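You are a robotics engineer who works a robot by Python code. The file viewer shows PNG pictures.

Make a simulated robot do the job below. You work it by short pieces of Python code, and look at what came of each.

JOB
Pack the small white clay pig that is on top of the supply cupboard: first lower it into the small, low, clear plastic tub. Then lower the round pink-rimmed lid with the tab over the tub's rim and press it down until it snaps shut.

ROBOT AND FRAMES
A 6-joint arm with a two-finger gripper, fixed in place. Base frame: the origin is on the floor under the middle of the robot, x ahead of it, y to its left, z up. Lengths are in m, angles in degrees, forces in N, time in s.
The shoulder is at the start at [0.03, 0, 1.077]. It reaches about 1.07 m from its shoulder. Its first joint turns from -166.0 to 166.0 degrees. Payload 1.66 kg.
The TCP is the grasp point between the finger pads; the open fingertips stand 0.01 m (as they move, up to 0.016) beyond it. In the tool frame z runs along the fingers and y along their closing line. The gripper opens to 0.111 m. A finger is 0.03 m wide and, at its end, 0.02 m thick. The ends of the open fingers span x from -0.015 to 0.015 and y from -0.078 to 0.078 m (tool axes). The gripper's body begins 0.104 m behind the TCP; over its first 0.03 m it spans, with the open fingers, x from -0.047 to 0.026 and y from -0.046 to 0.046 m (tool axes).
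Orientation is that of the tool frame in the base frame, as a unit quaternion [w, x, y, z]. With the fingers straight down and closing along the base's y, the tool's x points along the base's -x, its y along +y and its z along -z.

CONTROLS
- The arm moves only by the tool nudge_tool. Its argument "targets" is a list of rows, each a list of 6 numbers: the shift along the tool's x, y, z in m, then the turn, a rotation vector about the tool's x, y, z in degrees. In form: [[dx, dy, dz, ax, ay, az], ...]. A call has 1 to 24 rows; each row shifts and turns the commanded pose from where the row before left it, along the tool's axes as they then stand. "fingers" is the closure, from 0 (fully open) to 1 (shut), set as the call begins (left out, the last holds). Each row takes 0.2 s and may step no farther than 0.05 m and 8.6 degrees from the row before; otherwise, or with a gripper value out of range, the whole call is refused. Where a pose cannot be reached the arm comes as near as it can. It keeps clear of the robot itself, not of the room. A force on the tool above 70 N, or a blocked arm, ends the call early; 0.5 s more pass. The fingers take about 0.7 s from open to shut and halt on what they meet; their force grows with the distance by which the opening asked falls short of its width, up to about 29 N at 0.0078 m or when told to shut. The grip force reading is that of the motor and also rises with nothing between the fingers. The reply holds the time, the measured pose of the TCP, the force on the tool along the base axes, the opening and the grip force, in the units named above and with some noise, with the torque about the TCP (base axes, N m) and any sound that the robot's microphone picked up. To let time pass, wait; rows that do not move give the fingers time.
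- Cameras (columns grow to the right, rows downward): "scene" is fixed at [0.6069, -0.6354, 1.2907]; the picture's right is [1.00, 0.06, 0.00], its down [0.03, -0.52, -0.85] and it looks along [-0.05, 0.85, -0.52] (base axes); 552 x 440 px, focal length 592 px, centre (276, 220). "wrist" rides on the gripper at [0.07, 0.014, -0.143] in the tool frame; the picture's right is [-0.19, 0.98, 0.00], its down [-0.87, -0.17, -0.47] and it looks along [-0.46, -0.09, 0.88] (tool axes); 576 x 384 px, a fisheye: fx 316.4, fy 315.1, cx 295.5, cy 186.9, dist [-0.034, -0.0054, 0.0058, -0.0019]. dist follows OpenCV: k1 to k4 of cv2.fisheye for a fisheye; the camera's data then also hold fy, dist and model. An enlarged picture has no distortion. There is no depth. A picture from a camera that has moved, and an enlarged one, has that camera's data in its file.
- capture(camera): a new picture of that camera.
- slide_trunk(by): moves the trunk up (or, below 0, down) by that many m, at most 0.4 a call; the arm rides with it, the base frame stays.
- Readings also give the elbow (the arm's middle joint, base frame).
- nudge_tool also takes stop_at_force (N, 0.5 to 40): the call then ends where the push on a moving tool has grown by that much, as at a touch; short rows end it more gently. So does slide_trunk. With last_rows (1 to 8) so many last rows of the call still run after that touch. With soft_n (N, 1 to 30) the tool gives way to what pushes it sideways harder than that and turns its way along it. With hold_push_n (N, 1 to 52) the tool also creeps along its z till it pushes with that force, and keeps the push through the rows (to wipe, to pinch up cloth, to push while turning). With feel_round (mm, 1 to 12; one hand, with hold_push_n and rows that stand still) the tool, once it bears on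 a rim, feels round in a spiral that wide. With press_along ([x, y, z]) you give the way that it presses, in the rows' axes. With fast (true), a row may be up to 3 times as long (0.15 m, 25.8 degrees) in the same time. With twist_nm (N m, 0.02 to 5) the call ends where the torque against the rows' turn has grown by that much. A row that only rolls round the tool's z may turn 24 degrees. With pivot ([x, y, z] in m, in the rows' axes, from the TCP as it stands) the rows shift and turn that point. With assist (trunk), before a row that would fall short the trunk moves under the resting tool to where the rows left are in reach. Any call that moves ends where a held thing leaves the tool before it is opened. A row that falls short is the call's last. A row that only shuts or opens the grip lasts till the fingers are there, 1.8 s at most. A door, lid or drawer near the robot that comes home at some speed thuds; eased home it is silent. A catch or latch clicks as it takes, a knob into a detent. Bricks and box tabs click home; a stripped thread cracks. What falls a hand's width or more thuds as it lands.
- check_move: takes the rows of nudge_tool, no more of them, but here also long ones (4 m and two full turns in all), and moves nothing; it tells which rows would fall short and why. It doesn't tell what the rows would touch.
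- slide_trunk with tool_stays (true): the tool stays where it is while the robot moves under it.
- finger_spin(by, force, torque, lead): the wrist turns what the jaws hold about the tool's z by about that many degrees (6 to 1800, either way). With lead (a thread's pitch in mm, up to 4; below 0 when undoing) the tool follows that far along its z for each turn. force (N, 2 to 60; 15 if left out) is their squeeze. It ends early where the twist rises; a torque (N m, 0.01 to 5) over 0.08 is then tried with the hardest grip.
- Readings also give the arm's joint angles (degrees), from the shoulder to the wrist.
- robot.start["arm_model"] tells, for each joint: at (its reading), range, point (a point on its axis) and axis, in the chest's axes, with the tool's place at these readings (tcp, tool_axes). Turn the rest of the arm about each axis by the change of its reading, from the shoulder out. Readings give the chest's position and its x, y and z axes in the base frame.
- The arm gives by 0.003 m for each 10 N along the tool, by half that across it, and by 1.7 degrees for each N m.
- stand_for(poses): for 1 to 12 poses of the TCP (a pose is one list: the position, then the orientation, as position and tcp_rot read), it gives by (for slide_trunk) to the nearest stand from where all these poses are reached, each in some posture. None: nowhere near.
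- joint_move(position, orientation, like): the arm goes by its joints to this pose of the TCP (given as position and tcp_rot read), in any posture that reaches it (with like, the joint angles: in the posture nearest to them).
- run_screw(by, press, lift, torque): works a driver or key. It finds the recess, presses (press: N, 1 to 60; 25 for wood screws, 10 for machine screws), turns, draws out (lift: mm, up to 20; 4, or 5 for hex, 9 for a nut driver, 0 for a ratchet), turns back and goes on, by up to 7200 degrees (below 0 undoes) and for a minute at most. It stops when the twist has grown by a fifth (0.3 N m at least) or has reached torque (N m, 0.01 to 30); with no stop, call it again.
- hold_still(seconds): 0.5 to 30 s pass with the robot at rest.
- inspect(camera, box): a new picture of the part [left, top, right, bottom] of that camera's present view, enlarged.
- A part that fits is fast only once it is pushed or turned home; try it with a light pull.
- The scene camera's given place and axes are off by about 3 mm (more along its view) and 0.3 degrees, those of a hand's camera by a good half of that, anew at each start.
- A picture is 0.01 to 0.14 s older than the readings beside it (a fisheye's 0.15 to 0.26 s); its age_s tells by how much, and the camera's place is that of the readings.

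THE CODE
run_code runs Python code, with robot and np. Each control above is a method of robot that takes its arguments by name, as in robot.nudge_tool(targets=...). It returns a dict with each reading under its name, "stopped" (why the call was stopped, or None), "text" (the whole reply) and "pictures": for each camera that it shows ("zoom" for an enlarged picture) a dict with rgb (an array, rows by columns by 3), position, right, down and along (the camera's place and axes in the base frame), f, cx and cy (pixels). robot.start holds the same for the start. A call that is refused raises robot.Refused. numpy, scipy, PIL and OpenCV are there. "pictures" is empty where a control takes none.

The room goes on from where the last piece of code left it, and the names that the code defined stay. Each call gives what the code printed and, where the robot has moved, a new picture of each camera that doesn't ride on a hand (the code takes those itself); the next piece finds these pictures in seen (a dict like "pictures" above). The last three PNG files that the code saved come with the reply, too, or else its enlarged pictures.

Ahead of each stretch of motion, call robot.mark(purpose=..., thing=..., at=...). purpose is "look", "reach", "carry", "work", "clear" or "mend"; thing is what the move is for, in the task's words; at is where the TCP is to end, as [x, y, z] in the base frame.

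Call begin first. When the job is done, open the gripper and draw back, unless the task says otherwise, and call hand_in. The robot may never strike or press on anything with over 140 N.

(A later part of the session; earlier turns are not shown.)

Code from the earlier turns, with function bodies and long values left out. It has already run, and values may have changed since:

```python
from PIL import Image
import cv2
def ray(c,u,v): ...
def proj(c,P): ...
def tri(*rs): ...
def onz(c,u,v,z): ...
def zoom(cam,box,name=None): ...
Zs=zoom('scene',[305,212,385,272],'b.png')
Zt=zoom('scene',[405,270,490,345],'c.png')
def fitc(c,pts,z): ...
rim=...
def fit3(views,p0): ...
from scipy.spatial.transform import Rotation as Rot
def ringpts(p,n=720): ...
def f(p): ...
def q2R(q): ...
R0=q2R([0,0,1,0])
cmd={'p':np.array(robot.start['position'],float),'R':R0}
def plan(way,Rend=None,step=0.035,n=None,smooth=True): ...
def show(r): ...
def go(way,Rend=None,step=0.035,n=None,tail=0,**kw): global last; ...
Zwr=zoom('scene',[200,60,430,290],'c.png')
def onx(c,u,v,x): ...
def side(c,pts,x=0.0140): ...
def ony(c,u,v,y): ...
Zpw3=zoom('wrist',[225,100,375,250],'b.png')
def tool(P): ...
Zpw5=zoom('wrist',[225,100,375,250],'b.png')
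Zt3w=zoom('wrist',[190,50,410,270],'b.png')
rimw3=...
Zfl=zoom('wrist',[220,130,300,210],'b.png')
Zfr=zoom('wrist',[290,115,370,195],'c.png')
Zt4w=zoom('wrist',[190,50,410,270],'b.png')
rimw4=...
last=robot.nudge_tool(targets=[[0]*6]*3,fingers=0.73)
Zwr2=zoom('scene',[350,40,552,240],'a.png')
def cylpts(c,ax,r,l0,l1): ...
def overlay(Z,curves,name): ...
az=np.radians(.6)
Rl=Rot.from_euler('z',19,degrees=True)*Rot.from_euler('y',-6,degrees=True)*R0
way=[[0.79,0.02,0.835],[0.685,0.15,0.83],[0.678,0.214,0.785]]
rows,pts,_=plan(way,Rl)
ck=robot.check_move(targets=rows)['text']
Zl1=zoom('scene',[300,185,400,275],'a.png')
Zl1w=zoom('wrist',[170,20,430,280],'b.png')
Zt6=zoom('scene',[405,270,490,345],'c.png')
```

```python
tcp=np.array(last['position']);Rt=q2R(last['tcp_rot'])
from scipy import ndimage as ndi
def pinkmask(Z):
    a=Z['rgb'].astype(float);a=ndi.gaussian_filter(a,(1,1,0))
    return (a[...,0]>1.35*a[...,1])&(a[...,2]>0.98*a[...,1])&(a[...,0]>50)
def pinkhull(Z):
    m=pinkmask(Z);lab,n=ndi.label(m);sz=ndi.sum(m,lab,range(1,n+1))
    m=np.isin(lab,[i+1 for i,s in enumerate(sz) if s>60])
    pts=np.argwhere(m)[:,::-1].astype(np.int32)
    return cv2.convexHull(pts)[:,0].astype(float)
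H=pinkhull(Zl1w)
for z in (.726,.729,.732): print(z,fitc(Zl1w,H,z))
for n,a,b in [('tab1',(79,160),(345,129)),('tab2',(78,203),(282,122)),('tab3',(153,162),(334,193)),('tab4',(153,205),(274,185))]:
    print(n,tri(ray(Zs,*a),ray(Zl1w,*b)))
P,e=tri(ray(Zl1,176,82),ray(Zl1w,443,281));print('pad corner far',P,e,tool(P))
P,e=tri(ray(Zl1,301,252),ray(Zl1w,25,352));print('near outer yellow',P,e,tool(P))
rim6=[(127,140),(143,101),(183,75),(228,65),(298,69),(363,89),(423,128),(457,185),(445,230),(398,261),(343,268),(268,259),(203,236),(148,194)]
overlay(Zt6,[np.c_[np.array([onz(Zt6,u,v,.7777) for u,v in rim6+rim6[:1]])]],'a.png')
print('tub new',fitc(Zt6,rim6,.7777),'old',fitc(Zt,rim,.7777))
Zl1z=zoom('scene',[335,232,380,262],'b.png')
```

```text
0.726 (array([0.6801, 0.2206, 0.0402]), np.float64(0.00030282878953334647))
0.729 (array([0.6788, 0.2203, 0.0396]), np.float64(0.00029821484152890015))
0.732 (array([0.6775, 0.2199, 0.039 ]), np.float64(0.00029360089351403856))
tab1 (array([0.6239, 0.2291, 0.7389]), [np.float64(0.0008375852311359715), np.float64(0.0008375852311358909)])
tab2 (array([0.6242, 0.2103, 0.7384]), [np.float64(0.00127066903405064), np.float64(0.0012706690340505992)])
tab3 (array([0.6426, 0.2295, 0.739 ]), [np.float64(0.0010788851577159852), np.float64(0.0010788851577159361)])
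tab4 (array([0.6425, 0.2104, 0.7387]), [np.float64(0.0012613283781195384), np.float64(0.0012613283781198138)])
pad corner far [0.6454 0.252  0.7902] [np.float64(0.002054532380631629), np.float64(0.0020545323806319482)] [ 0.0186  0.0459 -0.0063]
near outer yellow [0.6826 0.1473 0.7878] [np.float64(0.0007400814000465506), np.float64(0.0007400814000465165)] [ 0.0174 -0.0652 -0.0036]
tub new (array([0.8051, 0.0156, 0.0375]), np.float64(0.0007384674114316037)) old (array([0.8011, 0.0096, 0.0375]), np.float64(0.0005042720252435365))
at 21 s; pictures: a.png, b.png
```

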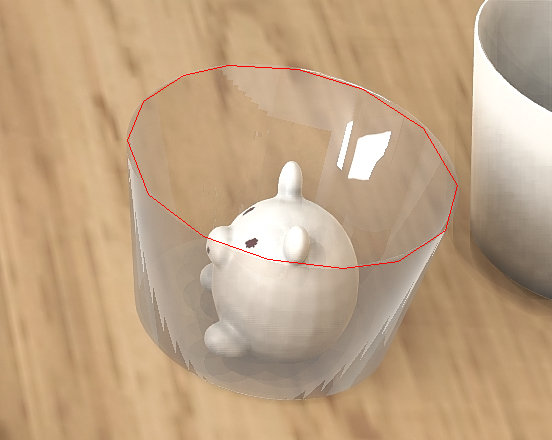

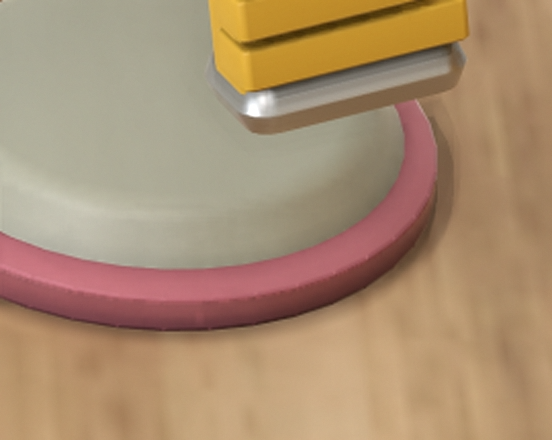

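```python
def toolcam(Z,p,R):
    c=dict(Z);Ri=R.inv()
    c['position']=Ri.apply(np.array(Z['position'])-p)
    for k in ('right','down','along'):c[k]=Ri.apply(Z[k])
    return c
C1=toolcam(Zl1w,tcp,Rt);print(C1['position'],C1['along'],C1['right'])
def fixcam(Z):
    c=dict(Z)
    for k in ('position','right','down','along'):c[k]=C1[k]
    return c
for Z,w,pts in ((Zpw3,.0471,[(78,236),(124,388),(418,172),(437,333)]),(Zpw5,.026,[(152,227),(192,384),(341,193),(367,350)]),(Zl1w,.0921,[(95,344),(123,415),(443,281),(449,360)])):
    c=fixcam(Z)
    for z in (0.0,.004,.008):
        P=np.array([onz(c,*p,z) for p in pts]);print(w,z,'centre',P.mean(0)[:2],'gap',P[2:,1].mean()-P[:2,1].mean(),'xw',P[[0,2],0].mean()-P[[1,3],0].mean())
Za=zoom('wrist',[160,150,250,240],'a.png');Zb_=zoom('wrist',[350,115,440,205],'b.png')
```

```text
[ 0.0697  0.0135 -0.1451] [-0.4625 -0.0868  0.8824] [-0.188   0.9821 -0.002 ]
0.0471 0.0 centre [ 0.0016 -0.0002] gap 0.04633241345495065 xw 0.02452407789709525
0.0471 0.004 centre [-0.0003 -0.0006] gap 0.04760923939127709 xw 0.025199910999421052
0.0471 0.008 centre [-0.0021 -0.001 ] gap 0.048886065327603534 xw 0.025875744101746864
0.026 0.0 centre [ 0.0007 -0.0004] gap 0.025932124543134413 xw 0.024750827418125378
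0.026 0.004 centre [-0.0012 -0.0008] gap 0.026646760512463216 xw 0.025432909270471118
0.026 0.008 centre [-0.0031 -0.0011] gap 0.027361396481792012 xw 0.02611499112281689
0.0921 0.0 centre [0.0022 0.0001] gap 0.09494529431585834 xw 0.02339994315313744
0.0921 0.004 centre [ 0.0004 -0.0003] gap 0.09756179117571881 xw 0.024044797416029235
0.0921 0.008 centre [-0.0015 -0.0006] gap 0.10017828803557928 xw 0.02468965167892102
at 21 s; pictures: a.png, b.png
```

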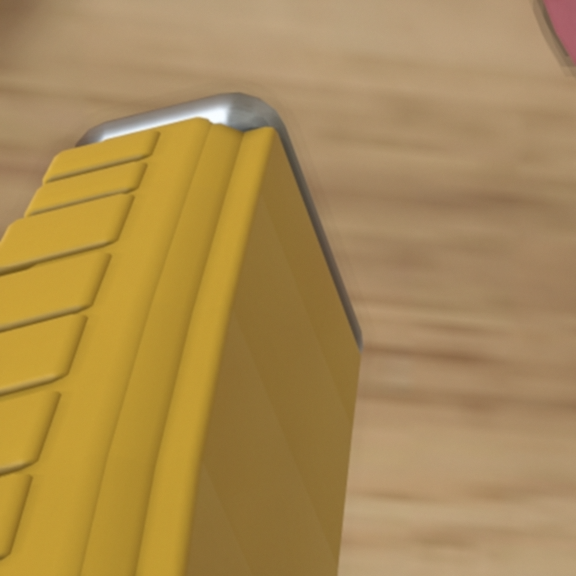

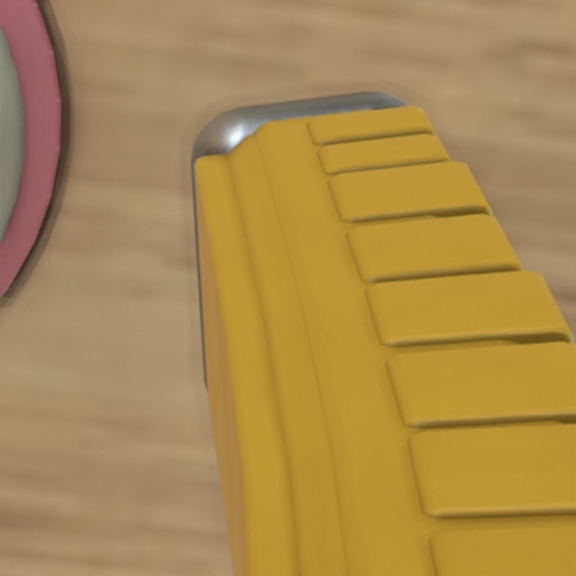

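```python
robot.mark(purpose='reach',thing='round pink-rimmed lid with the tab',at=[0.6826,0.2212,0.738])
go([[0.6826,0.2212,0.772],[0.6826,0.2212,0.744]],n=5)
dn=Rl.inv().apply([0,0,-0.001])
last=robot.nudge_tool(targets=[[*map(float,dn),0,0,0]]*14,stop_at_force=2.5);print(last['text'])
Zl2=zoom('scene',[305,205,395,275],'a.png')
Zl2w=zoom('wrist',[170,20,430,280],'b.png')
```

```text
t: 22.5
position: [0.6839, 0.2208, 0.7458]
tcp_rot: [0.052, -0.163, 0.985, 0.008]
wrist_force: [0.0, -0.5, -1.1]
wrist_torque: [0.02, -0.02, -0.02]
gripper_width: 0.0921
grasp_force: 0.7
joint angles: [-18.7, 62.5, 0.0, 138.0, 0.1, 84.0, -0.1]
elbow: [0.3413, 0.1072, 1.2487]
joints allow a turn about the tool's z of: [170.0, -170.0]
trunk travel left (down, up): [-0.075, 0.515]
chest position: [0.0005, 0.0005, 1.0771]
chest axes: [[1.0, 0.0, 0.0001], [0.0, 1.0, 0.0], [-0.0001, 0.0, 1.0]]
t: 25.4
position: [0.682, 0.2207, 0.7337]
tcp_rot: [0.052, -0.163, 0.985, 0.008]
wrist_force: [0.3, -0.4, -0.8]
wrist_torque: [0.0, 0.01, -0.02]
gripper_width: 0.0921
grasp_force: 0.4
joint angles: [-18.7, 63.7, 0.0, 138.9, 0.0, 84.0, -0.2]
elbow: [0.3469, 0.1045, 1.2418]
joints allow a turn about the tool's z of: [170.0, -170.0]
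trunk travel left (down, up): [-0.075, 0.515]
chest position: [0.0006, 0.0005, 1.0771]
chest axes: [[1.0, 0.0, 0.0], [0.0, 1.0, 0.0], [0.0, 0.0, 1.0]]
stopped in row 12: the force on the tool changed by as much as was asked; the commanded pose now lies on the row's line, as far along as the tool got
at 25 s; pictures: scene, a.png, b.png
```

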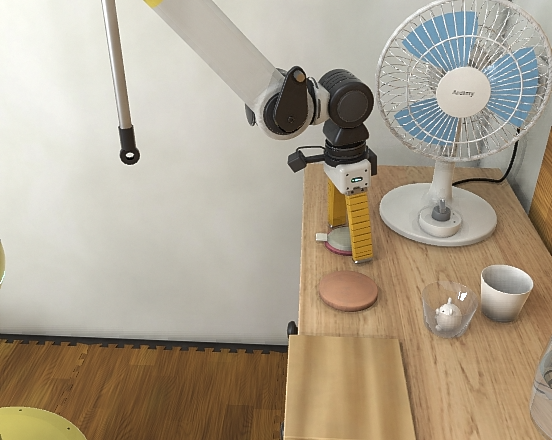

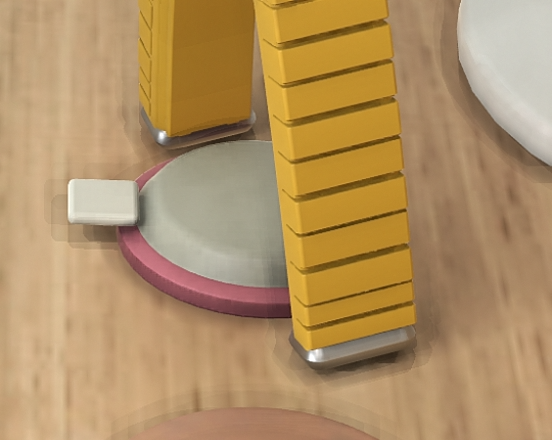

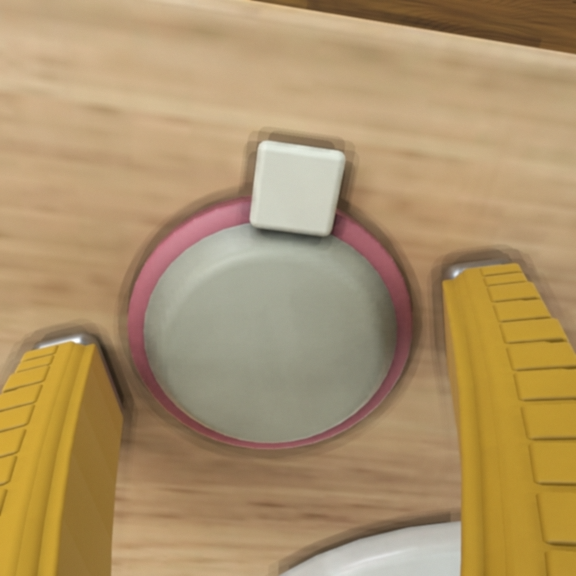

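```python
cmd['p']=np.array(last['position']);
tcp=np.array(last['position']);Rt=q2R(last['tcp_rot'])
H=pinkhull(Zl2w)
for z in (.723,.726,.729,.732):
    f_=fitc(Zl2w,H,z);print(z,f_,tool(np.r_[f_[0][:2],z]))
print(toolcam(Zl2w,tcp,Rt)['position'])
P,e=tri(ray(Zl2,161,137),ray(Zl2w,443,281));print('pad corner far',P,e,tool(P))
P,e=tri(ray(Zl2,306,351),ray(Zl2w,25,352));print('near outer yellow',P,e,tool(P))
for n,a,b in [('tab1',(79,160),(345,150)),('tab2',(78,203),(260,141)),('tab3',(153,162),(331,236)),('tab4',(153,205),(251,226))]:
    print(n,tri(ray(Zs,*a),ray(Zl2w,*b)))
Zq=zoom('scene',[340,240,385,276],'a.png');Zq2=zoom('scene',[315,210,360,246],'b.png')
```

```text
0.723 (array([0.6828, 0.2189, 0.041 ]), np.float64(0.0008864849159866961)) [ 0.0009 -0.0019  0.0107]
0.726 (array([0.6811, 0.2187, 0.0402]), np.float64(0.0008684179676166914)) [ 0.0023 -0.0016  0.0075]
0.729 (array([0.6794, 0.2184, 0.0393]), np.float64(0.0008503510192247529)) [ 0.0037 -0.0013  0.0043]
0.732 (array([0.6777, 0.2181, 0.0385]), np.float64(0.000832284070850009)) [ 0.0051 -0.001   0.0012]
[ 0.0687  0.0126 -0.1445]
pad corner far [0.6509 0.2576 0.737 ] [np.float64(0.001968330577764752), np.float64(0.001968330577764516)] [ 0.0171  0.045  -0.0052]
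near outer yellow [0.6863 0.1532 0.7365] [np.float64(0.0010042044595301022), np.float64(0.00100420445952986)] [ 0.0173 -0.0653 -0.0046]
tab1 (array([0.6239, 0.227 , 0.7403]), [np.float64(0.0009284903354774061), np.float64(0.0009284903354774953)])
tab2 (array([0.6242, 0.2087, 0.7395]), [np.float64(0.001390924115496644), np.float64(0.0013909241154963774)])
tab3 (array([0.6426, 0.2274, 0.7405]), [np.float64(0.0012526962496583098), np.float64(0.0012526962496581544)])
tab4 (array([0.6426, 0.2088, 0.7399]), [np.float64(0.0014719511683982756), np.float64(0.0014719511683983807)])
at 25 s; pictures: a.png, b.png
```

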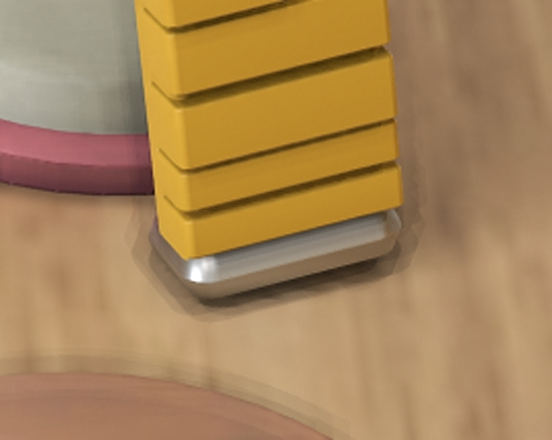

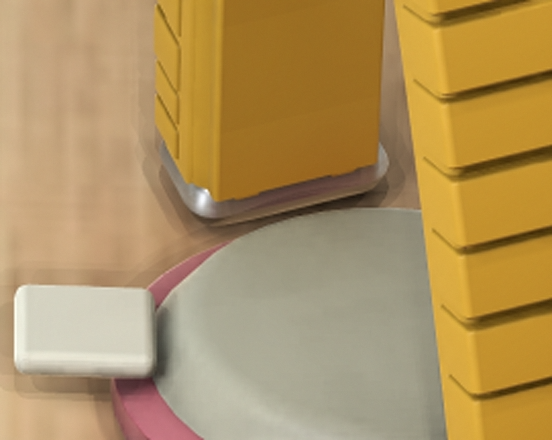

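```python
robot.mark(purpose='reach',thing='round pink-rimmed lid with the tab',at=[0.682,0.2197,0.7343])
go([cmd['p']+np.array([0,0,0.0006])+Rl.apply([0,-0.001,0])],Rl,n=2,tail=2,fingers=0.36)
Zl3=zoom('scene',[305,205,395,275],'a.png')
Zl3w=zoom('wrist',[170,20,430,280],'b.png')
```

```text
t: 26.8
position: [0.6823, 0.2194, 0.7369]
tcp_rot: [0.051, -0.163, 0.985, 0.013]
wrist_force: [-0.7, 0.7, 7.6]
mean force: [-0.22, 1.42, 8.42]
wrist_torque: [0.14, 0.08, 0.05]
gripper_width: 0.0743
grasp_force: 8.1
joint angles: [-18.4, 63.3, 0.0, 138.7, 0.6, 84.0, -0.4]
elbow: [0.3476, 0.1069, 1.246]
joints allow a turn about the tool's z of: [170.0, -170.0]
trunk travel left (down, up): [-0.075, 0.515]
chest position: [0.0001, 0.0005, 1.0771]
chest axes: [[1.0, 0.0, 0.0006], [0.0, 1.0, 0.0], [-0.0006, 0.0, 1.0]]
at 27 s; pictures: scene, a.png, b.png
```

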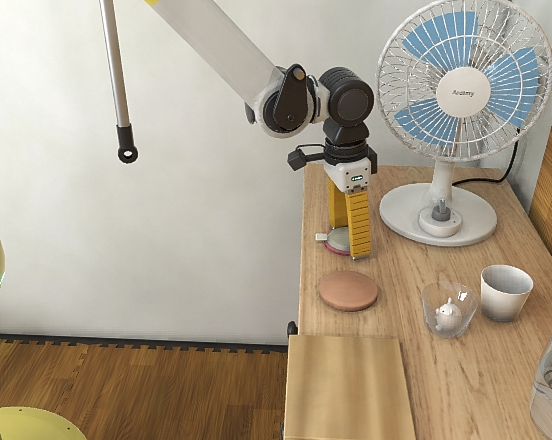

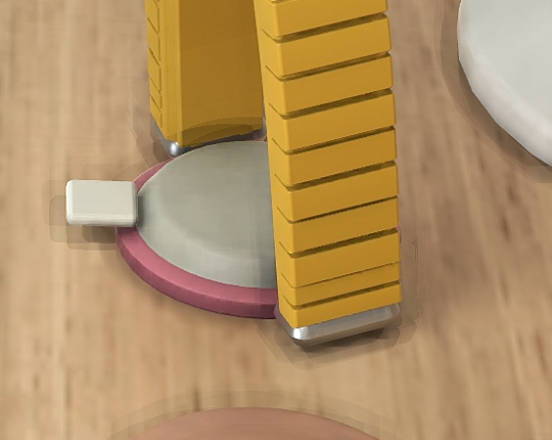

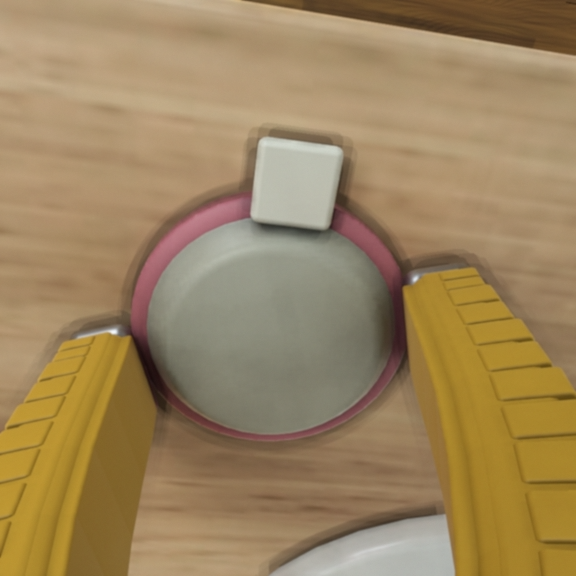

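```python
tcp=np.array(last['position']);Rt=q2R(last['tcp_rot'])
Zq3=zoom('scene',[340,240,385,276],'a.png')
Zqa=zoom('wrist',[190,150,270,230],'b.png');Zqb=zoom('wrist',[325,125,405,205],'c.png')
H=pinkhull(Zl3w)
for z in (.726,.729,.732):
    f_=fitc(Zl3w,H,z);print(z,f_,tool(np.r_[f_[0][:2],z]))
P,e=tri(ray(Zl3,172,143),ray(Zl3w,403,286));print('pad corner far',P,e,tool(P))
P,e=tri(ray(Zl3,294,329),ray(Zl3w,62,342));print('near outer yellow',P,e,tool(P))
```

```text
0.726 (array([0.6807, 0.2191, 0.0402]), np.float64(0.0012122071447209365)) [0.0027 0.0001 0.0107]
0.729 (array([0.6791, 0.2188, 0.0394]), np.float64(0.0011876187643826835)) [0.0041 0.0004 0.0075]
0.732 (array([0.6774, 0.2185, 0.0386]), np.float64(0.0011630303840411207)) [0.0054 0.0007 0.0044]
pad corner far [0.6535 0.2482 0.7409] [np.float64(0.0018100478373286985), np.float64(0.0018100478373285866)] [ 0.0175  0.0366 -0.0055]
near outer yellow [0.6836 0.1624 0.737 ] [np.float64(0.0010323085123421563), np.float64(0.0010323085123419458)] [ 0.017  -0.0544 -0.0024]
at 27 s; pictures: a.png, b.png, c.png
```

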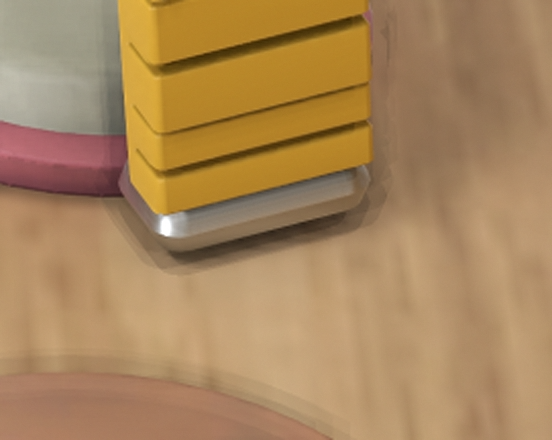

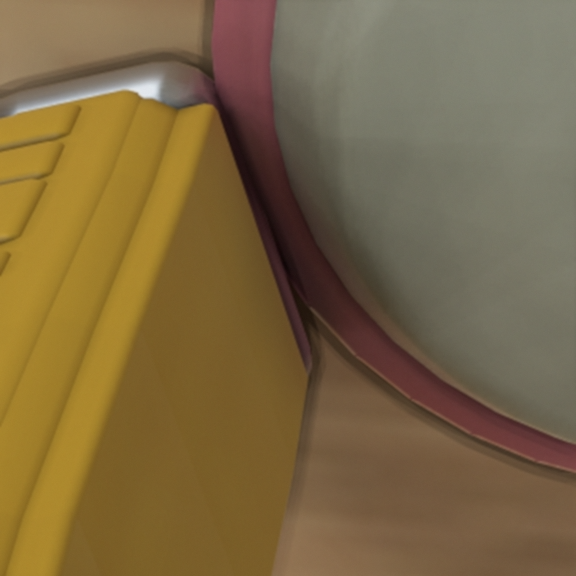

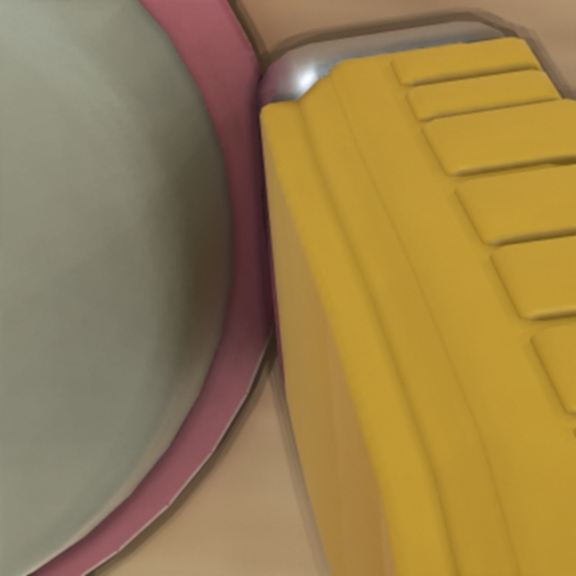

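```python
last=robot.nudge_tool(targets=[[0]*6]*2,fingers=0.40);print(last['text'])
if last['gripper_width']>0.070 and last['grasp_force']>14:
    robot.mark(purpose='carry',thing='round pink-rimmed lid with the tab',at=[0.813,0.0155,0.785])
    go([cmd['p']+[0,0,0.015]],n=4)
Zl4=zoom('scene',[305,200,395,270],'a.png')
Zl4w=zoom('wrist',[170,20,430,280],'b.png')
```

```text
t: 27.6
position: [0.6818, 0.2194, 0.7402]
tcp_rot: [0.05, -0.162, 0.985, 0.008]
wrist_force: [2.8, 2.3, 12.0]
mean force: [1.13, 2.03, 10.77]
wrist_torque: [0.02, 0.07, 0.0]
gripper_width: 0.0687
grasp_force: 12.1
joint angles: [-18.6, 63.1, 0.0, 138.5, 0.1, 84.1, -0.2]
elbow: [0.344, 0.1025, 1.2462]
joints allow a turn about the tool's z of: [170.0, -170.0]
trunk travel left (down, up): [-0.075, 0.515]
chest position: [0.0002, 0.0002, 1.078]
chest axes: [[1.0, 0.0, 0.0008], [0.0, 1.0, 0.0002], [-0.0008, -0.0002, 1.0]]
at 28 s; pictures: scene, a.png, b.png
```

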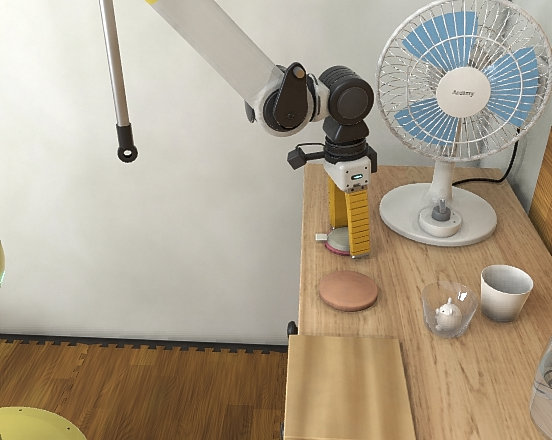

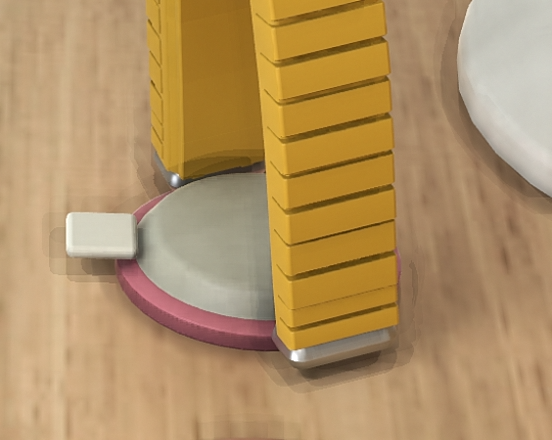

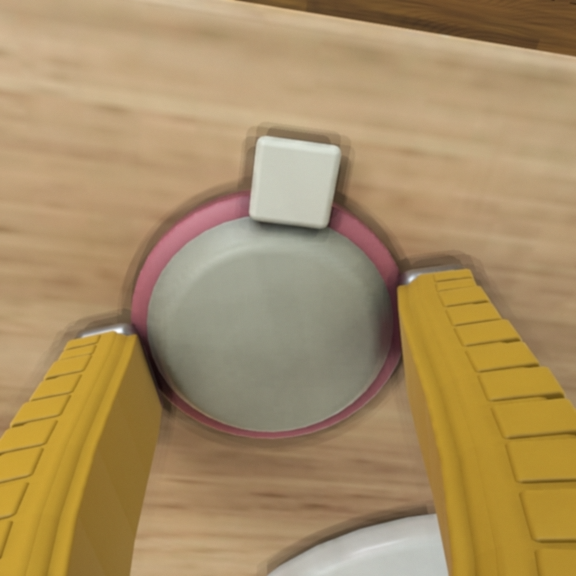

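```python
tcp=np.array(last['position']);Rt=q2R(last['tcp_rot'])
Zq4=zoom('scene',[340,240,385,276])
Zq5=zoom('scene',[315,210,360,246])
Zqa2=zoom('wrist',[190,150,270,230]);Zqb2=zoom('wrist',[325,125,405,205])
Image.fromarray(np.vstack([np.hstack([Zq['rgb'],Zq3['rgb'],Zq4['rgb']])])).save('a.png')
Image.fromarray(np.hstack([Zq2['rgb'],Zq5['rgb']])).save('b.png')
Image.fromarray(np.hstack([Zqa2['rgb'],Zqb2['rgb']])).save('c.png')
```

```text
at 28 s; pictures: a.png, b.png, c.png
```

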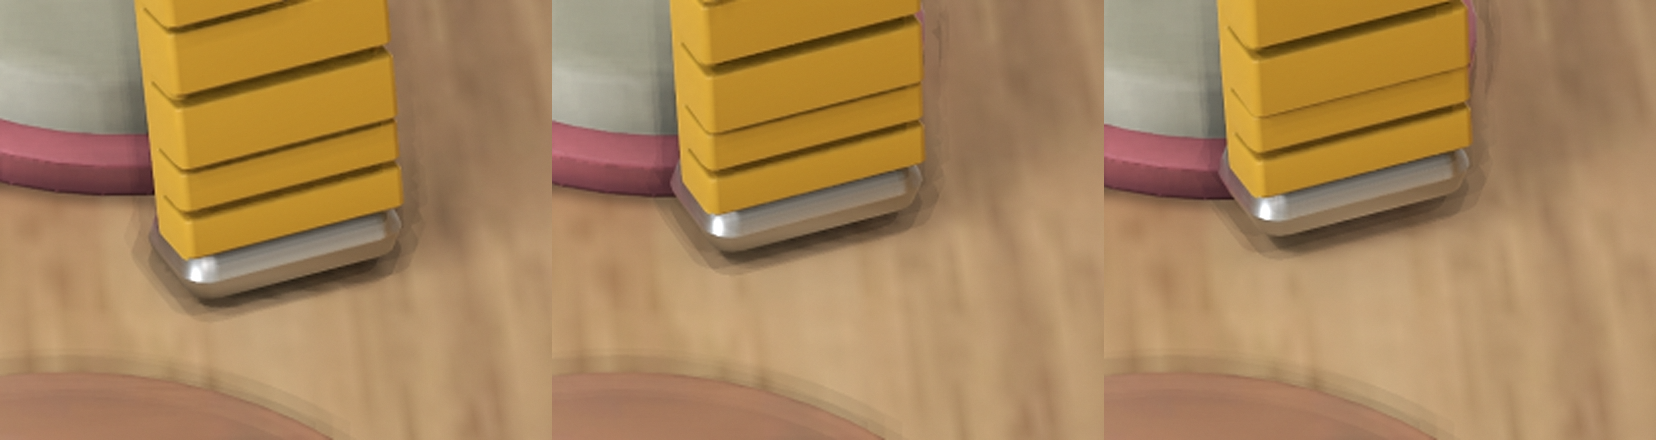

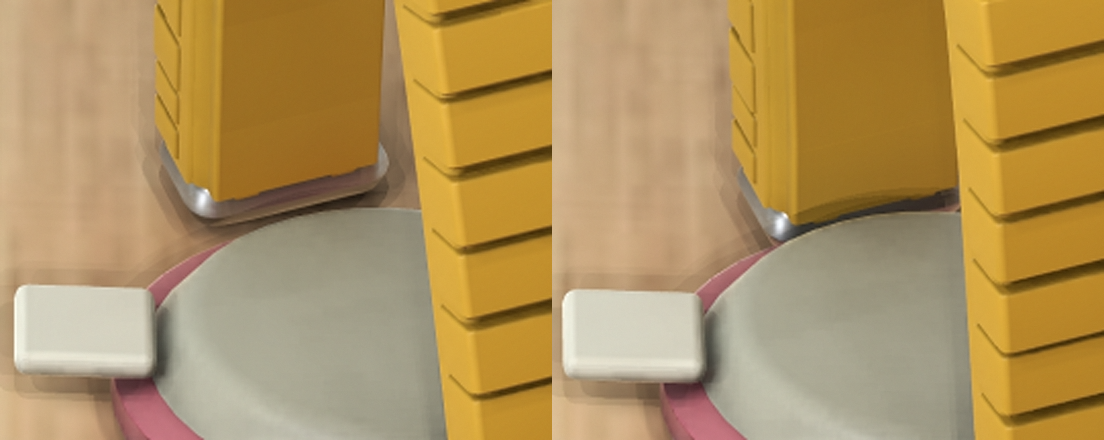

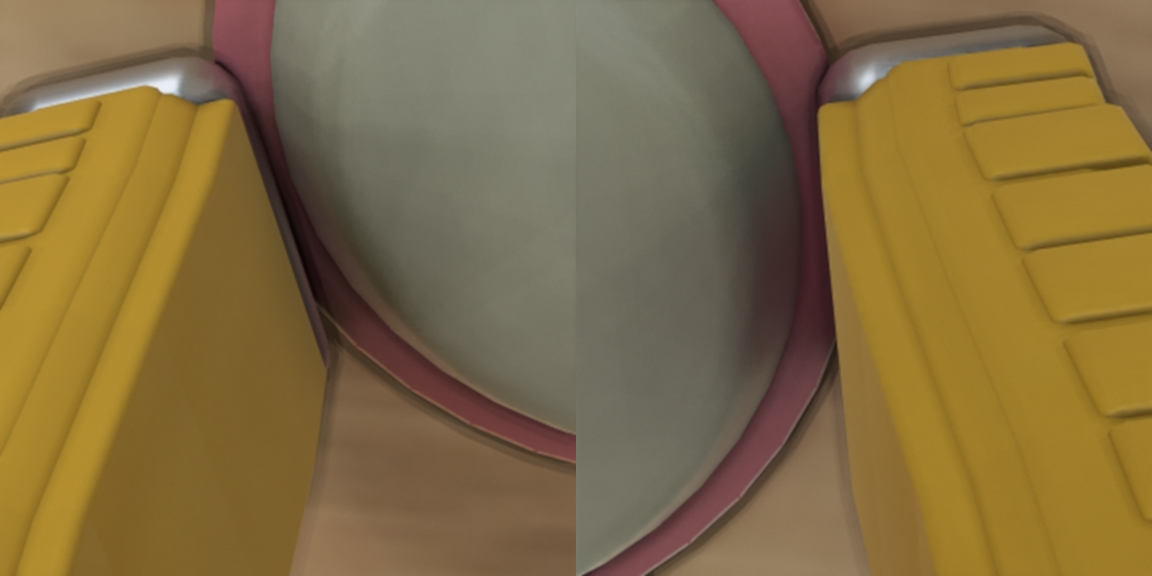

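```python
def sp(Z,u,v,x): return onx(fixcam(Z),u,v,x)
for n,Z,p,x in [('1 Lin',Za,(274,128),.0125),('1 Lout',Za,(52,155),.0135),('1 Rin',Zb_,(196,158),.0125),('1 Rout',Zb_,(422,107),.0135),
              ('2 Lin',Zqa,(212,105),.0125),('2 Rin',Zqb,(262,104),.0125),('2 Rout',Zqb,(525,40),.0135),
              ('3 Lin',Zqa2,(232,101),.0125),('3 Rin',Zqb2,(244,106),.0125),('3 Rout',Zqb2,(504,44),.0135),
              ('pig Lin',Zfl,(343,199),.0125),('pig Lout',Zfl,(100,187),.0135),('pig Rin',Zfr,(149,252),.0125),('pig Rout',Zfr,(388,156),.0135)]:
    print(n,sp(Z,*p,x))
# lid pose in the tool frame from the tab's corners and the dome's outline
def greyhull(Z):
    a=ndi.gaussian_filter(Z['rgb'].astype(float),(1,1,0))
    m=(a[...,1]>=0.99*a[...,0])&(a[...,1]>1.03*a[...,2])
    return m
for n,Z,pts in [('1',Zl2w,[(345,150),(260,141),(331,236),(251,226)]),('2',Zl3w,[(343,147),(260,137),(329,231),(251,221)]),('3',Zl4w,[(340,145),(258,135),(327,229),(250,219)])]:
    P=np.array([onz(fixcam(Z),*p,-0.003) for p in pts]);print(n,P.mean(0),np.linalg.norm(P[0]-P[1]),np.linalg.norm(P[0]-P[2]))
Ztab=zoom('scene',[310,226,340,250],'a.png')
Ztabw=zoom('wrist',[270,70,340,140],'b.png')
```

```text
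1 Lin [ 0.0125 -0.049   0.0034]
1 Lout [ 0.0135 -0.0702  0.004 ]
1 Rin [0.0125 0.0482 0.0041]
1 Rout [0.0135 0.0681 0.0039]
2 Lin [ 0.0125 -0.0389  0.0049]
2 Rin [0.0125 0.0379 0.0057]
2 Rout [0.0135 0.0576 0.0064]
3 Lin [ 0.0125 -0.0373  0.005 ]
3 Rin [0.0125 0.0366 0.0059]
3 Rout [0.0135 0.056  0.0063]
pig Lin [ 0.0125 -0.0117  0.0019]
pig Lout [ 0.0135 -0.0317  0.0111]
pig Rin [0.0125 0.0107 0.0019]
pig Rout [0.0135 0.0294 0.0101]
1 [ 0.0443  0.0139 -0.003 ] 0.01959306560593186 0.019915560124606404
2 [ 0.0453  0.0138 -0.003 ] 0.01911144897854154 0.01934363713371725
3 [ 0.0458  0.0134 -0.003 ] 0.01885106324475576 0.019260209506919722
at 28 s; pictures: a.png, b.png
```

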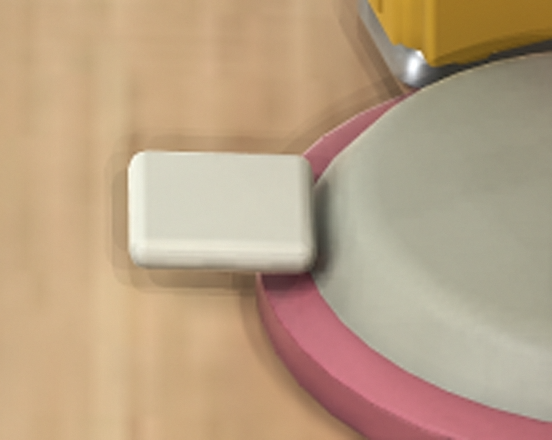

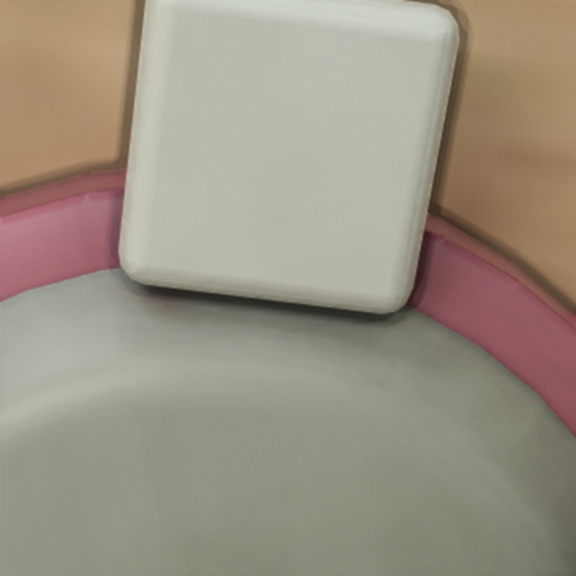

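```python
tabw=[(340,145),(258,135),(327,229),(250,219)]
for z in (.7335,.735):
    P=np.array([onz(Zl4w,*p,z) for p in tabw]);print(z,P,'centre',P.mean(0),'yaw',np.degrees(np.arctan2(*( (P[2]+P[3]-P[0]-P[1])[[1,0]]))),np.degrees(np.arctan2(-(P[0]+P[2]-P[1]-P[3])[0],(P[0]+P[2]-P[1]-P[3])[1])))
H=pinkhull(Zl4w);print(fitc(Zl4w,H,.729))
for Z,pts in ((Zl2w,[(345,150),(260,141),(331,236),(251,226)]),(Zl3w,[(343,147),(260,137),(329,231),(251,221)]),(Zl1w,[(345,129),(282,122),(334,193),(274,185)])):
    print(np.array([onz(Z,*p,.734) for p in pts]).mean(0))
print([onz(Ztab,*p,.740) for p in [(132,152),(310,156),(130,240),(314,245)]])
print(cmd['p'])
```

```text
0.7335 [[0.6257 0.2277 0.7335]
 [0.6261 0.2084 0.7335]
 [0.646  0.2284 0.7335]
 [0.646  0.2088 0.7335]] centre [0.6359 0.2183 0.7335] yaw 1.5488820393354406 0.48652305926280437
0.735 [[0.6255 0.2275 0.735 ]
 [0.6258 0.2084 0.735 ]
 [0.6455 0.2282 0.735 ]
 [0.6455 0.2088 0.735 ]] centre [0.6356 0.2182 0.735 ] yaw 1.5488820393354576 0.48652305926292116
(array([0.679 , 0.2183, 0.0396]), np.float64(0.0006401239282149418))
[0.6363 0.2188 0.734 ]
[0.6363 0.2189 0.734 ]
[0.6355 0.2205 0.734 ]
[array([0.6223, 0.2256, 0.74  ]), array([0.6414, 0.226 , 0.74  ]), array([0.6221, 0.2083, 0.74  ]), array([0.6416, 0.2085, 0.74  ])]
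[0.6823 0.2198 0.7343]
at 28 s; pictures: none, as the robot has not moved
```

```python
robot.mark(purpose='mend',thing='round pink-rimmed lid with the tab',at=[0.627,0.2186,0.739])
last=robot.nudge_tool(targets=[[*map(float,Rl.inv().apply([0,0,0.001])),0,0,0],[0]*6],fingers=0.22);print(last['text']);cmd['p']=cmd['p']+[0,0,0.001]
go([cmd['p']+[-0.002,0,0.027]],n=3)
Rtab=Rot.from_euler('z',0.5,degrees=True)*R0
go([[0.66,0.219,0.77],[0.627,0.2186,0.768],[0.627,0.2186,0.748]],Rtab,n=8,fingers=0.68)
Zl5=zoom('scene',[290,200,380,270],'a.png')
Zl5w=zoom('wrist',[190,70,410,290],'b.png')
```

```text
t: 28.5
position: [0.6828, 0.2198, 0.7362]
tcp_rot: [0.05, -0.162, 0.985, 0.008]
wrist_force: [0.0, 0.9, -0.5]
wrist_torque: [0.03, 0.03, -0.01]
gripper_width: 0.0872
grasp_force: 0.8
joint angles: [-18.6, 63.5, 0.0, 138.8, 0.1, 84.1, -0.2]
elbow: [0.3486, 0.1042, 1.2454]
joints allow a turn about the tool's z of: [170.0, -170.0]
trunk travel left (down, up): [-0.075, 0.515]
chest position: [-0.0002, -0.0003, 1.0776]
chest axes: [[1.0, 0.0, -0.0001], [0.0, 1.0, 0.0], [0.0001, 0.0, 1.0]]
t: 29.5
position: [0.68, 0.2208, 0.7637]
tcp_rot: [0.05, -0.162, 0.985, 0.008]
wrist_force: [-0.7, 0.2, 0.4]
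wrist_torque: [-0.02, 0.02, 0.01]
gripper_width: 0.0872
grasp_force: 0.7
joint angles: [-18.7, 60.2, 0.0, 136.7, 0.0, 84.1, -0.1]
elbow: [0.34, 0.1036, 1.2647]
joints allow a turn about the tool's z of: [170.0, -170.0]
trunk travel left (down, up): [-0.075, 0.515]
chest position: [-0.0003, -0.0003, 1.0776]
chest axes: [[1.0, 0.0, 0.0], [0.0, 1.0, 0.0], [0.0, 0.0, 1.0]]
t: 31.5
position: [0.6272, 0.2201, 0.748]
tcp_rot: [-0.001, -0.004, 1.0, -0.001]
wrist_force: [0.4, -0.2, -0.2]
wrist_torque: [-0.02, 0.03, 0.03]
gripper_width: 0.0364
grasp_force: 1.7
joint angles: [-20.2, 59.4, 0.0, 141.5, -0.1, 90.2, 19.7]
elbow: [0.3306, 0.1133, 1.269]
joints allow a turn about the tool's z of: [150.0, -190.0]
trunk travel left (down, up): [-0.075, 0.515]
chest position: [0.0001, -0.0003, 1.0776]
chest axes: [[1.0, 0.0, -0.0004], [0.0, 1.0, 0.0], [0.0004, 0.0, 1.0]]
at 32 s; pictures: scene, a.png, b.png
```

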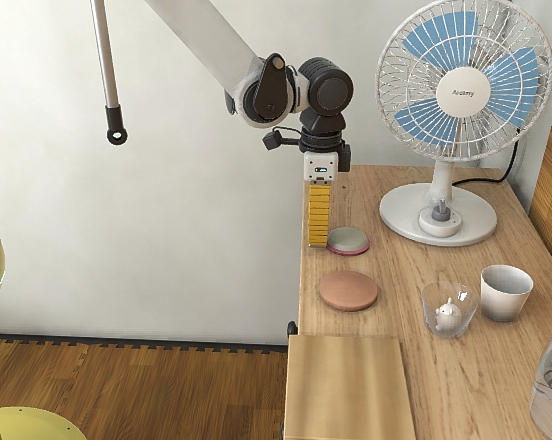

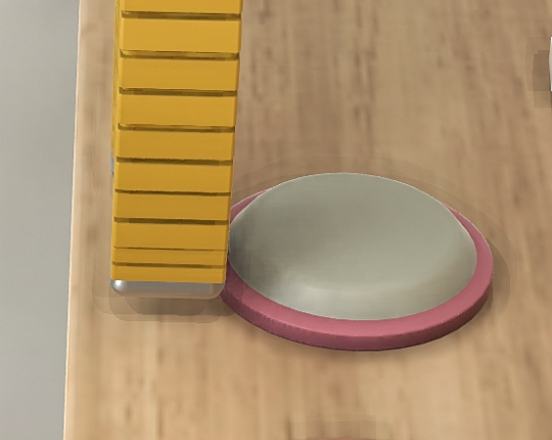

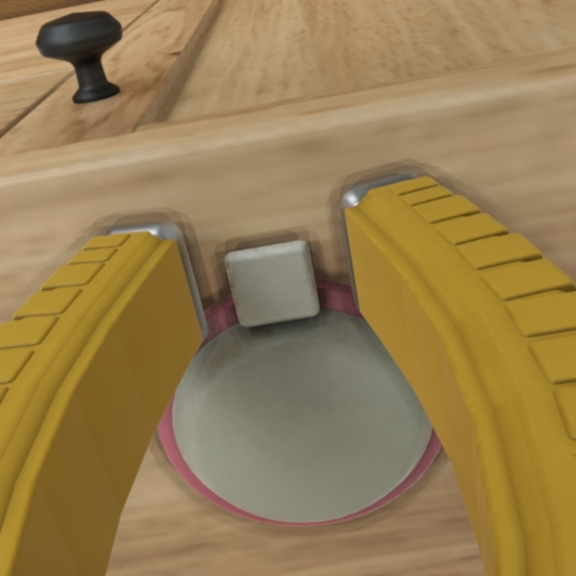

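```python
tcp=np.array(last['position']);Rt=q2R(last['tcp_rot'])
tabw=[(305,241),(226,253),(319,314),(240,326)]
for z in (.012,.014,.016):
    P=np.array([onz(fixcam(Zl5w),*p,z) for p in tabw]);print(z,P.mean(0),P[0]-P[1],P[0]-P[2],P[2]-P[3])
for n,p in [('Lin',(176,240)),('Rin',(344,208)),('Lfar',(205,340)),('Rfar',(359,315))]:
    print(n,onz(fixcam(Zl5w),*p,0.003))
H=pinkhull(Zl5w)
lidp=[(158,428),(172,463),(205,495),(250,519),(300,528),(350,521),(400,495),(430,465),(440,447),(330,283),(345,285),(215,305)]
for z in (.017,.019,.021):print(z,fitc(fixcam(Zl5w),lidp,z))
```

```text
0.012 [-0.0065 -0.0013  0.012 ] [-0.0005  0.0183  0.    ] [ 0.0193 -0.0001  0.    ] [-0.0004  0.0193  0.    ]
0.014 [-0.0075 -0.0015  0.014 ] [-0.0005  0.0186 -0.    ] [ 0.0196 -0.0001 -0.    ] [-0.0004  0.0196  0.    ]
0.016 [-0.0084 -0.0017  0.016 ] [-0.0005  0.0188 -0.    ] [ 0.0198 -0.0001 -0.    ] [-0.0004  0.0198  0.    ]
Lin [ 0.0123 -0.0188  0.003 ]
Rin [0.0126 0.0177 0.003 ]
Lfar [-0.0132 -0.0184  0.003 ]
Rfar [-0.0134  0.0173  0.003 ]
0.017 (array([-0.0487, -0.0011,  0.0397]), np.float64(0.0007893895949306201))
0.019 (array([-0.0502, -0.0013,  0.0402]), np.float64(0.0007991262072761032))
0.021 (array([-0.0516, -0.0014,  0.0407]), np.float64(0.0008088628194775072))
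at 32 s; pictures: none, as the robot has not moved
```

```python
go([cmd['p']+Rtab.apply([0.0012,-0.001,0.007])],n=2)
last=robot.nudge_tool(targets=[[0,0,0.001,0,0,0]]*8,stop_at_force=2.5);print(last['text'])
cmd['p']=np.array(last['position'])
if last['stopped']:
    last=robot.nudge_tool(targets=[[0]*6]*3,fingers=0.89);print(last['text'])
Zl6=zoom('scene',[290,200,380,270],'a.png')
Zl6w=zoom('wrist',[190,70,410,290],'b.png')
Zl6z=zoom('wrist',[245,125,345,225],'c.png')
```

```text
t: 32.3
position: [0.6273, 0.2188, 0.7422]
tcp_rot: [0.0, -0.004, 1.0, -0.001]
wrist_force: [-0.3, -0.7, 0.6]
wrist_torque: [-0.01, 0.01, 0.03]
gripper_width: 0.0364
grasp_force: 1.9
joint angles: [-20.1, 60.0, 0.0, 142.2, -0.1, 90.2, 19.6]
elbow: [0.3327, 0.1108, 1.2672]
joints allow a turn about the tool's z of: [150.0, -190.0]
trunk travel left (down, up): [-0.075, 0.515]
chest position: [-0.0002, -0.0003, 1.0776]
chest axes: [[1.0, 0.0, -0.0001], [0.0, 1.0, 0.0], [0.0001, 0.0, 1.0]]
t: 34.5
position: [0.6265, 0.2179, 0.7353]
tcp_rot: [0.0, -0.005, 1.0, -0.001]
wrist_force: [0.1, 0.2, 0.0]
wrist_torque: [0.01, 0.01, 0.01]
gripper_width: 0.0335
grasp_force: 2.0
joint angles: [-20.1, 60.7, 0.0, 142.9, 0.0, 90.1, 19.5]
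elbow: [0.3359, 0.1133, 1.2591]
joints allow a turn about the tool's z of: [150.0, -190.0]
trunk travel left (down, up): [-0.075, 0.515]
chest position: [-0.0002, -0.0003, 1.0776]
chest axes: [[1.0, 0.0, -0.0001], [0.0, 1.0, 0.0], [0.0001, 0.0, 1.0]]
stopped in row 8: the force on the tool changed by as much as was asked; the commanded pose now lies on the row's line, as far along as the tool got
t: 35.9
position: [0.6261, 0.2175, 0.7362]
tcp_rot: [0.0, -0.005, 1.0, -0.001]
wrist_force: [-1.0, -0.5, 1.4]
mean force: [-0.1, -0.05, 0.25]
wrist_torque: [-0.02, -0.03, -0.01]
gripper_width: 0.0176
grasp_force: 16.3
joint angles: [-20.1, 60.6, 0.0, 142.8, 0.0, 90.1, 19.5]
elbow: [0.3374, 0.1119, 1.2619]
joints allow a turn about the tool's z of: [150.0, -190.0]
trunk travel left (down, up): [-0.075, 0.515]
chest position: [-0.0003, -0.0003, 1.0776]
chest axes: [[1.0, 0.0, 0.0], [0.0, 1.0, 0.0], [0.0, 0.0, 1.0]]
at 36 s; pictures: scene, a.png, b.png, c.png
```

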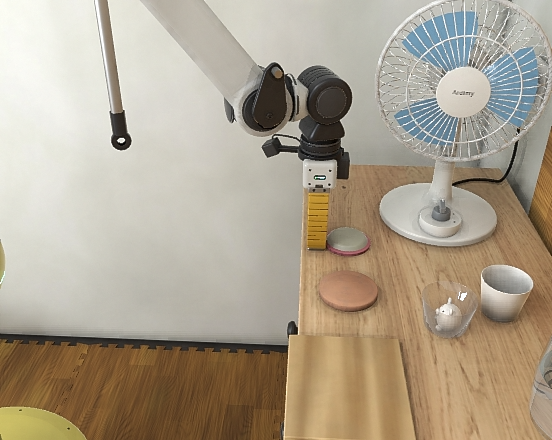

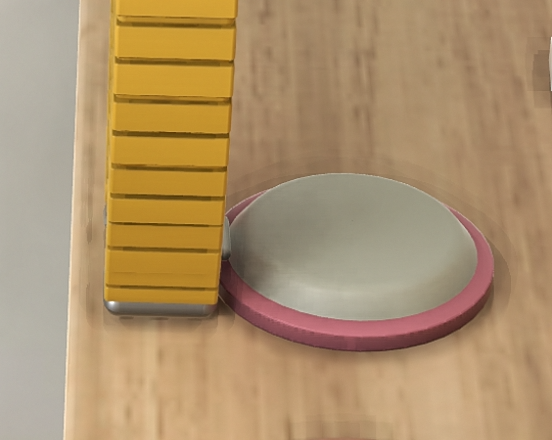

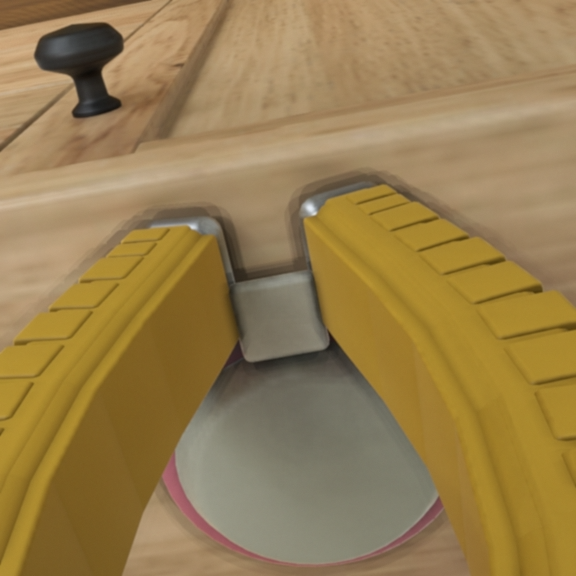

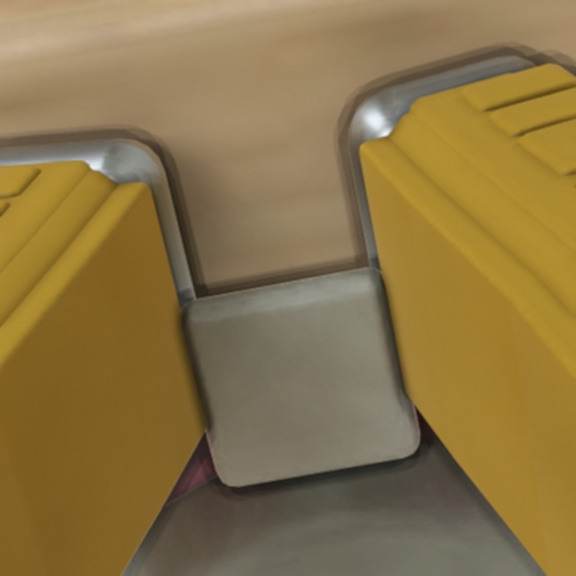

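```python
tcp_g=np.array(last['position']);Rg=q2R(last['tcp_rot'])
robot.mark(purpose='carry',thing='round pink-rimmed lid with the tab',at=[0.757,0.0142,0.783])
go([cmd['p']+[0,0,0.022]],n=4)
Zl7=zoom('scene',[290,190,380,260],'a.png')
Zl7w=zoom('wrist',[190,70,410,290],'b.png')
```

```text
t: 37.0
position: [0.6251, 0.2188, 0.7577]
tcp_rot: [0.0, -0.005, 1.0, -0.001]
wrist_force: [0.6, 0.9, 0.5]
wrist_torque: [0.02, 0.03, 0.0]
gripper_width: 0.0176
grasp_force: 15.7
joint angles: [-20.1, 57.9, 0.0, 140.9, 0.0, 90.1, 19.6]
elbow: [0.3309, 0.1093, 1.2734]
joints allow a turn about the tool's z of: [150.0, -190.0]
trunk travel left (down, up): [-0.075, 0.515]
chest position: [-0.0003, -0.0003, 1.0776]
chest axes: [[1.0, 0.0, 0.0], [0.0, 1.0, 0.0], [0.0, 0.0, 1.0]]
at 37 s; pictures: scene, a.png, b.png
```

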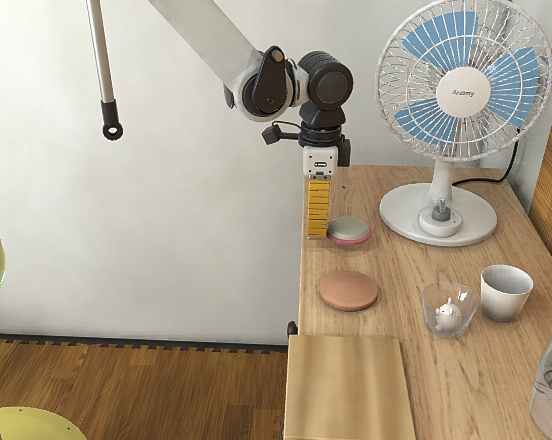

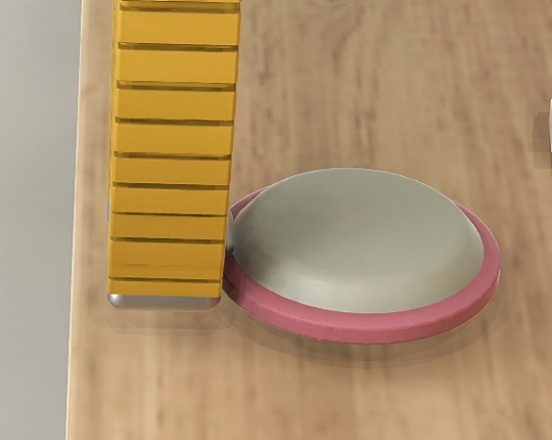

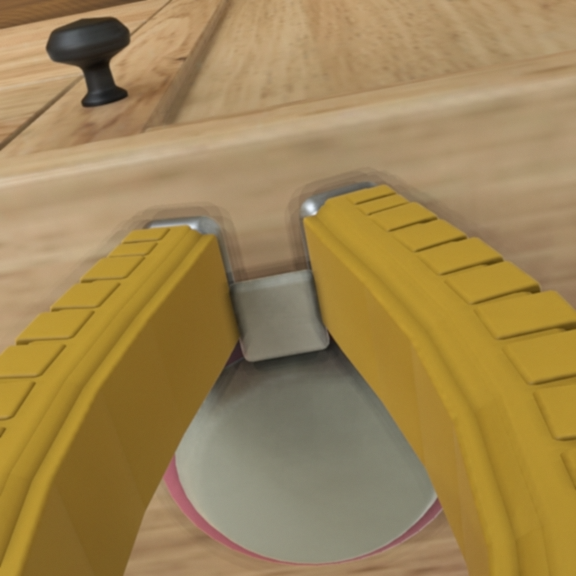

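```python
lidp7=[(163,475),(175,502),(200,528),(235,550),(280,563),(320,565),(370,556),(410,536),(442,509)]
for z in (.006,.008,.010):print(z,fitc(fixcam(Zl7w),lidp7,z))
way=[[0.635,0.20,0.805],[0.745,0.03,0.815],[0.7568,0.0137,0.796]]
rows,pts,_=plan(way,step=0.032)
ck=robot.check_move(targets=rows)['text'];print(len(rows),ck);assert 'every row' in ck
go(way,step=0.032)
Zl8=zoom('scene',[395,255,495,345],'a.png')
Zl8w=zoom('wrist',[190,70,410,290],'b.png')
```

```text
0.006 (array([-0.0531,  0.0003,  0.0397]), np.float64(0.00019240284341284775))
0.008 (array([-0.0548,  0.0001,  0.0402]), np.float64(0.0001949487179093573))
0.01 (array([-0.0564, -0.    ,  0.0407]), np.float64(0.00019749459252126067))
13 every row is in reach
t: 39.9
position: [0.7563, 0.0148, 0.7965]
tcp_rot: [0.0, -0.004, 1.0, 0.0]
wrist_force: [-0.2, -0.2, -0.8]
wrist_torque: [0.01, 0.03, -0.01]
gripper_width: 0.0176
grasp_force: 16.3
joint angles: [-1.1, 64.9, 0.0, 123.4, 0.0, 90.1, 0.6]
elbow: [0.3695, 0.0037, 1.2354]
joints allow a turn about the tool's z of: [170.0, -170.0]
trunk travel left (down, up): [-0.075, 0.515]
chest position: [-0.0001, -0.0004, 1.0776]
chest axes: [[1.0, 0.0, -0.0002], [0.0, 1.0, 0.0001], [0.0002, -0.0001, 1.0]]
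at 40 s; pictures: scene, a.png, b.png
```

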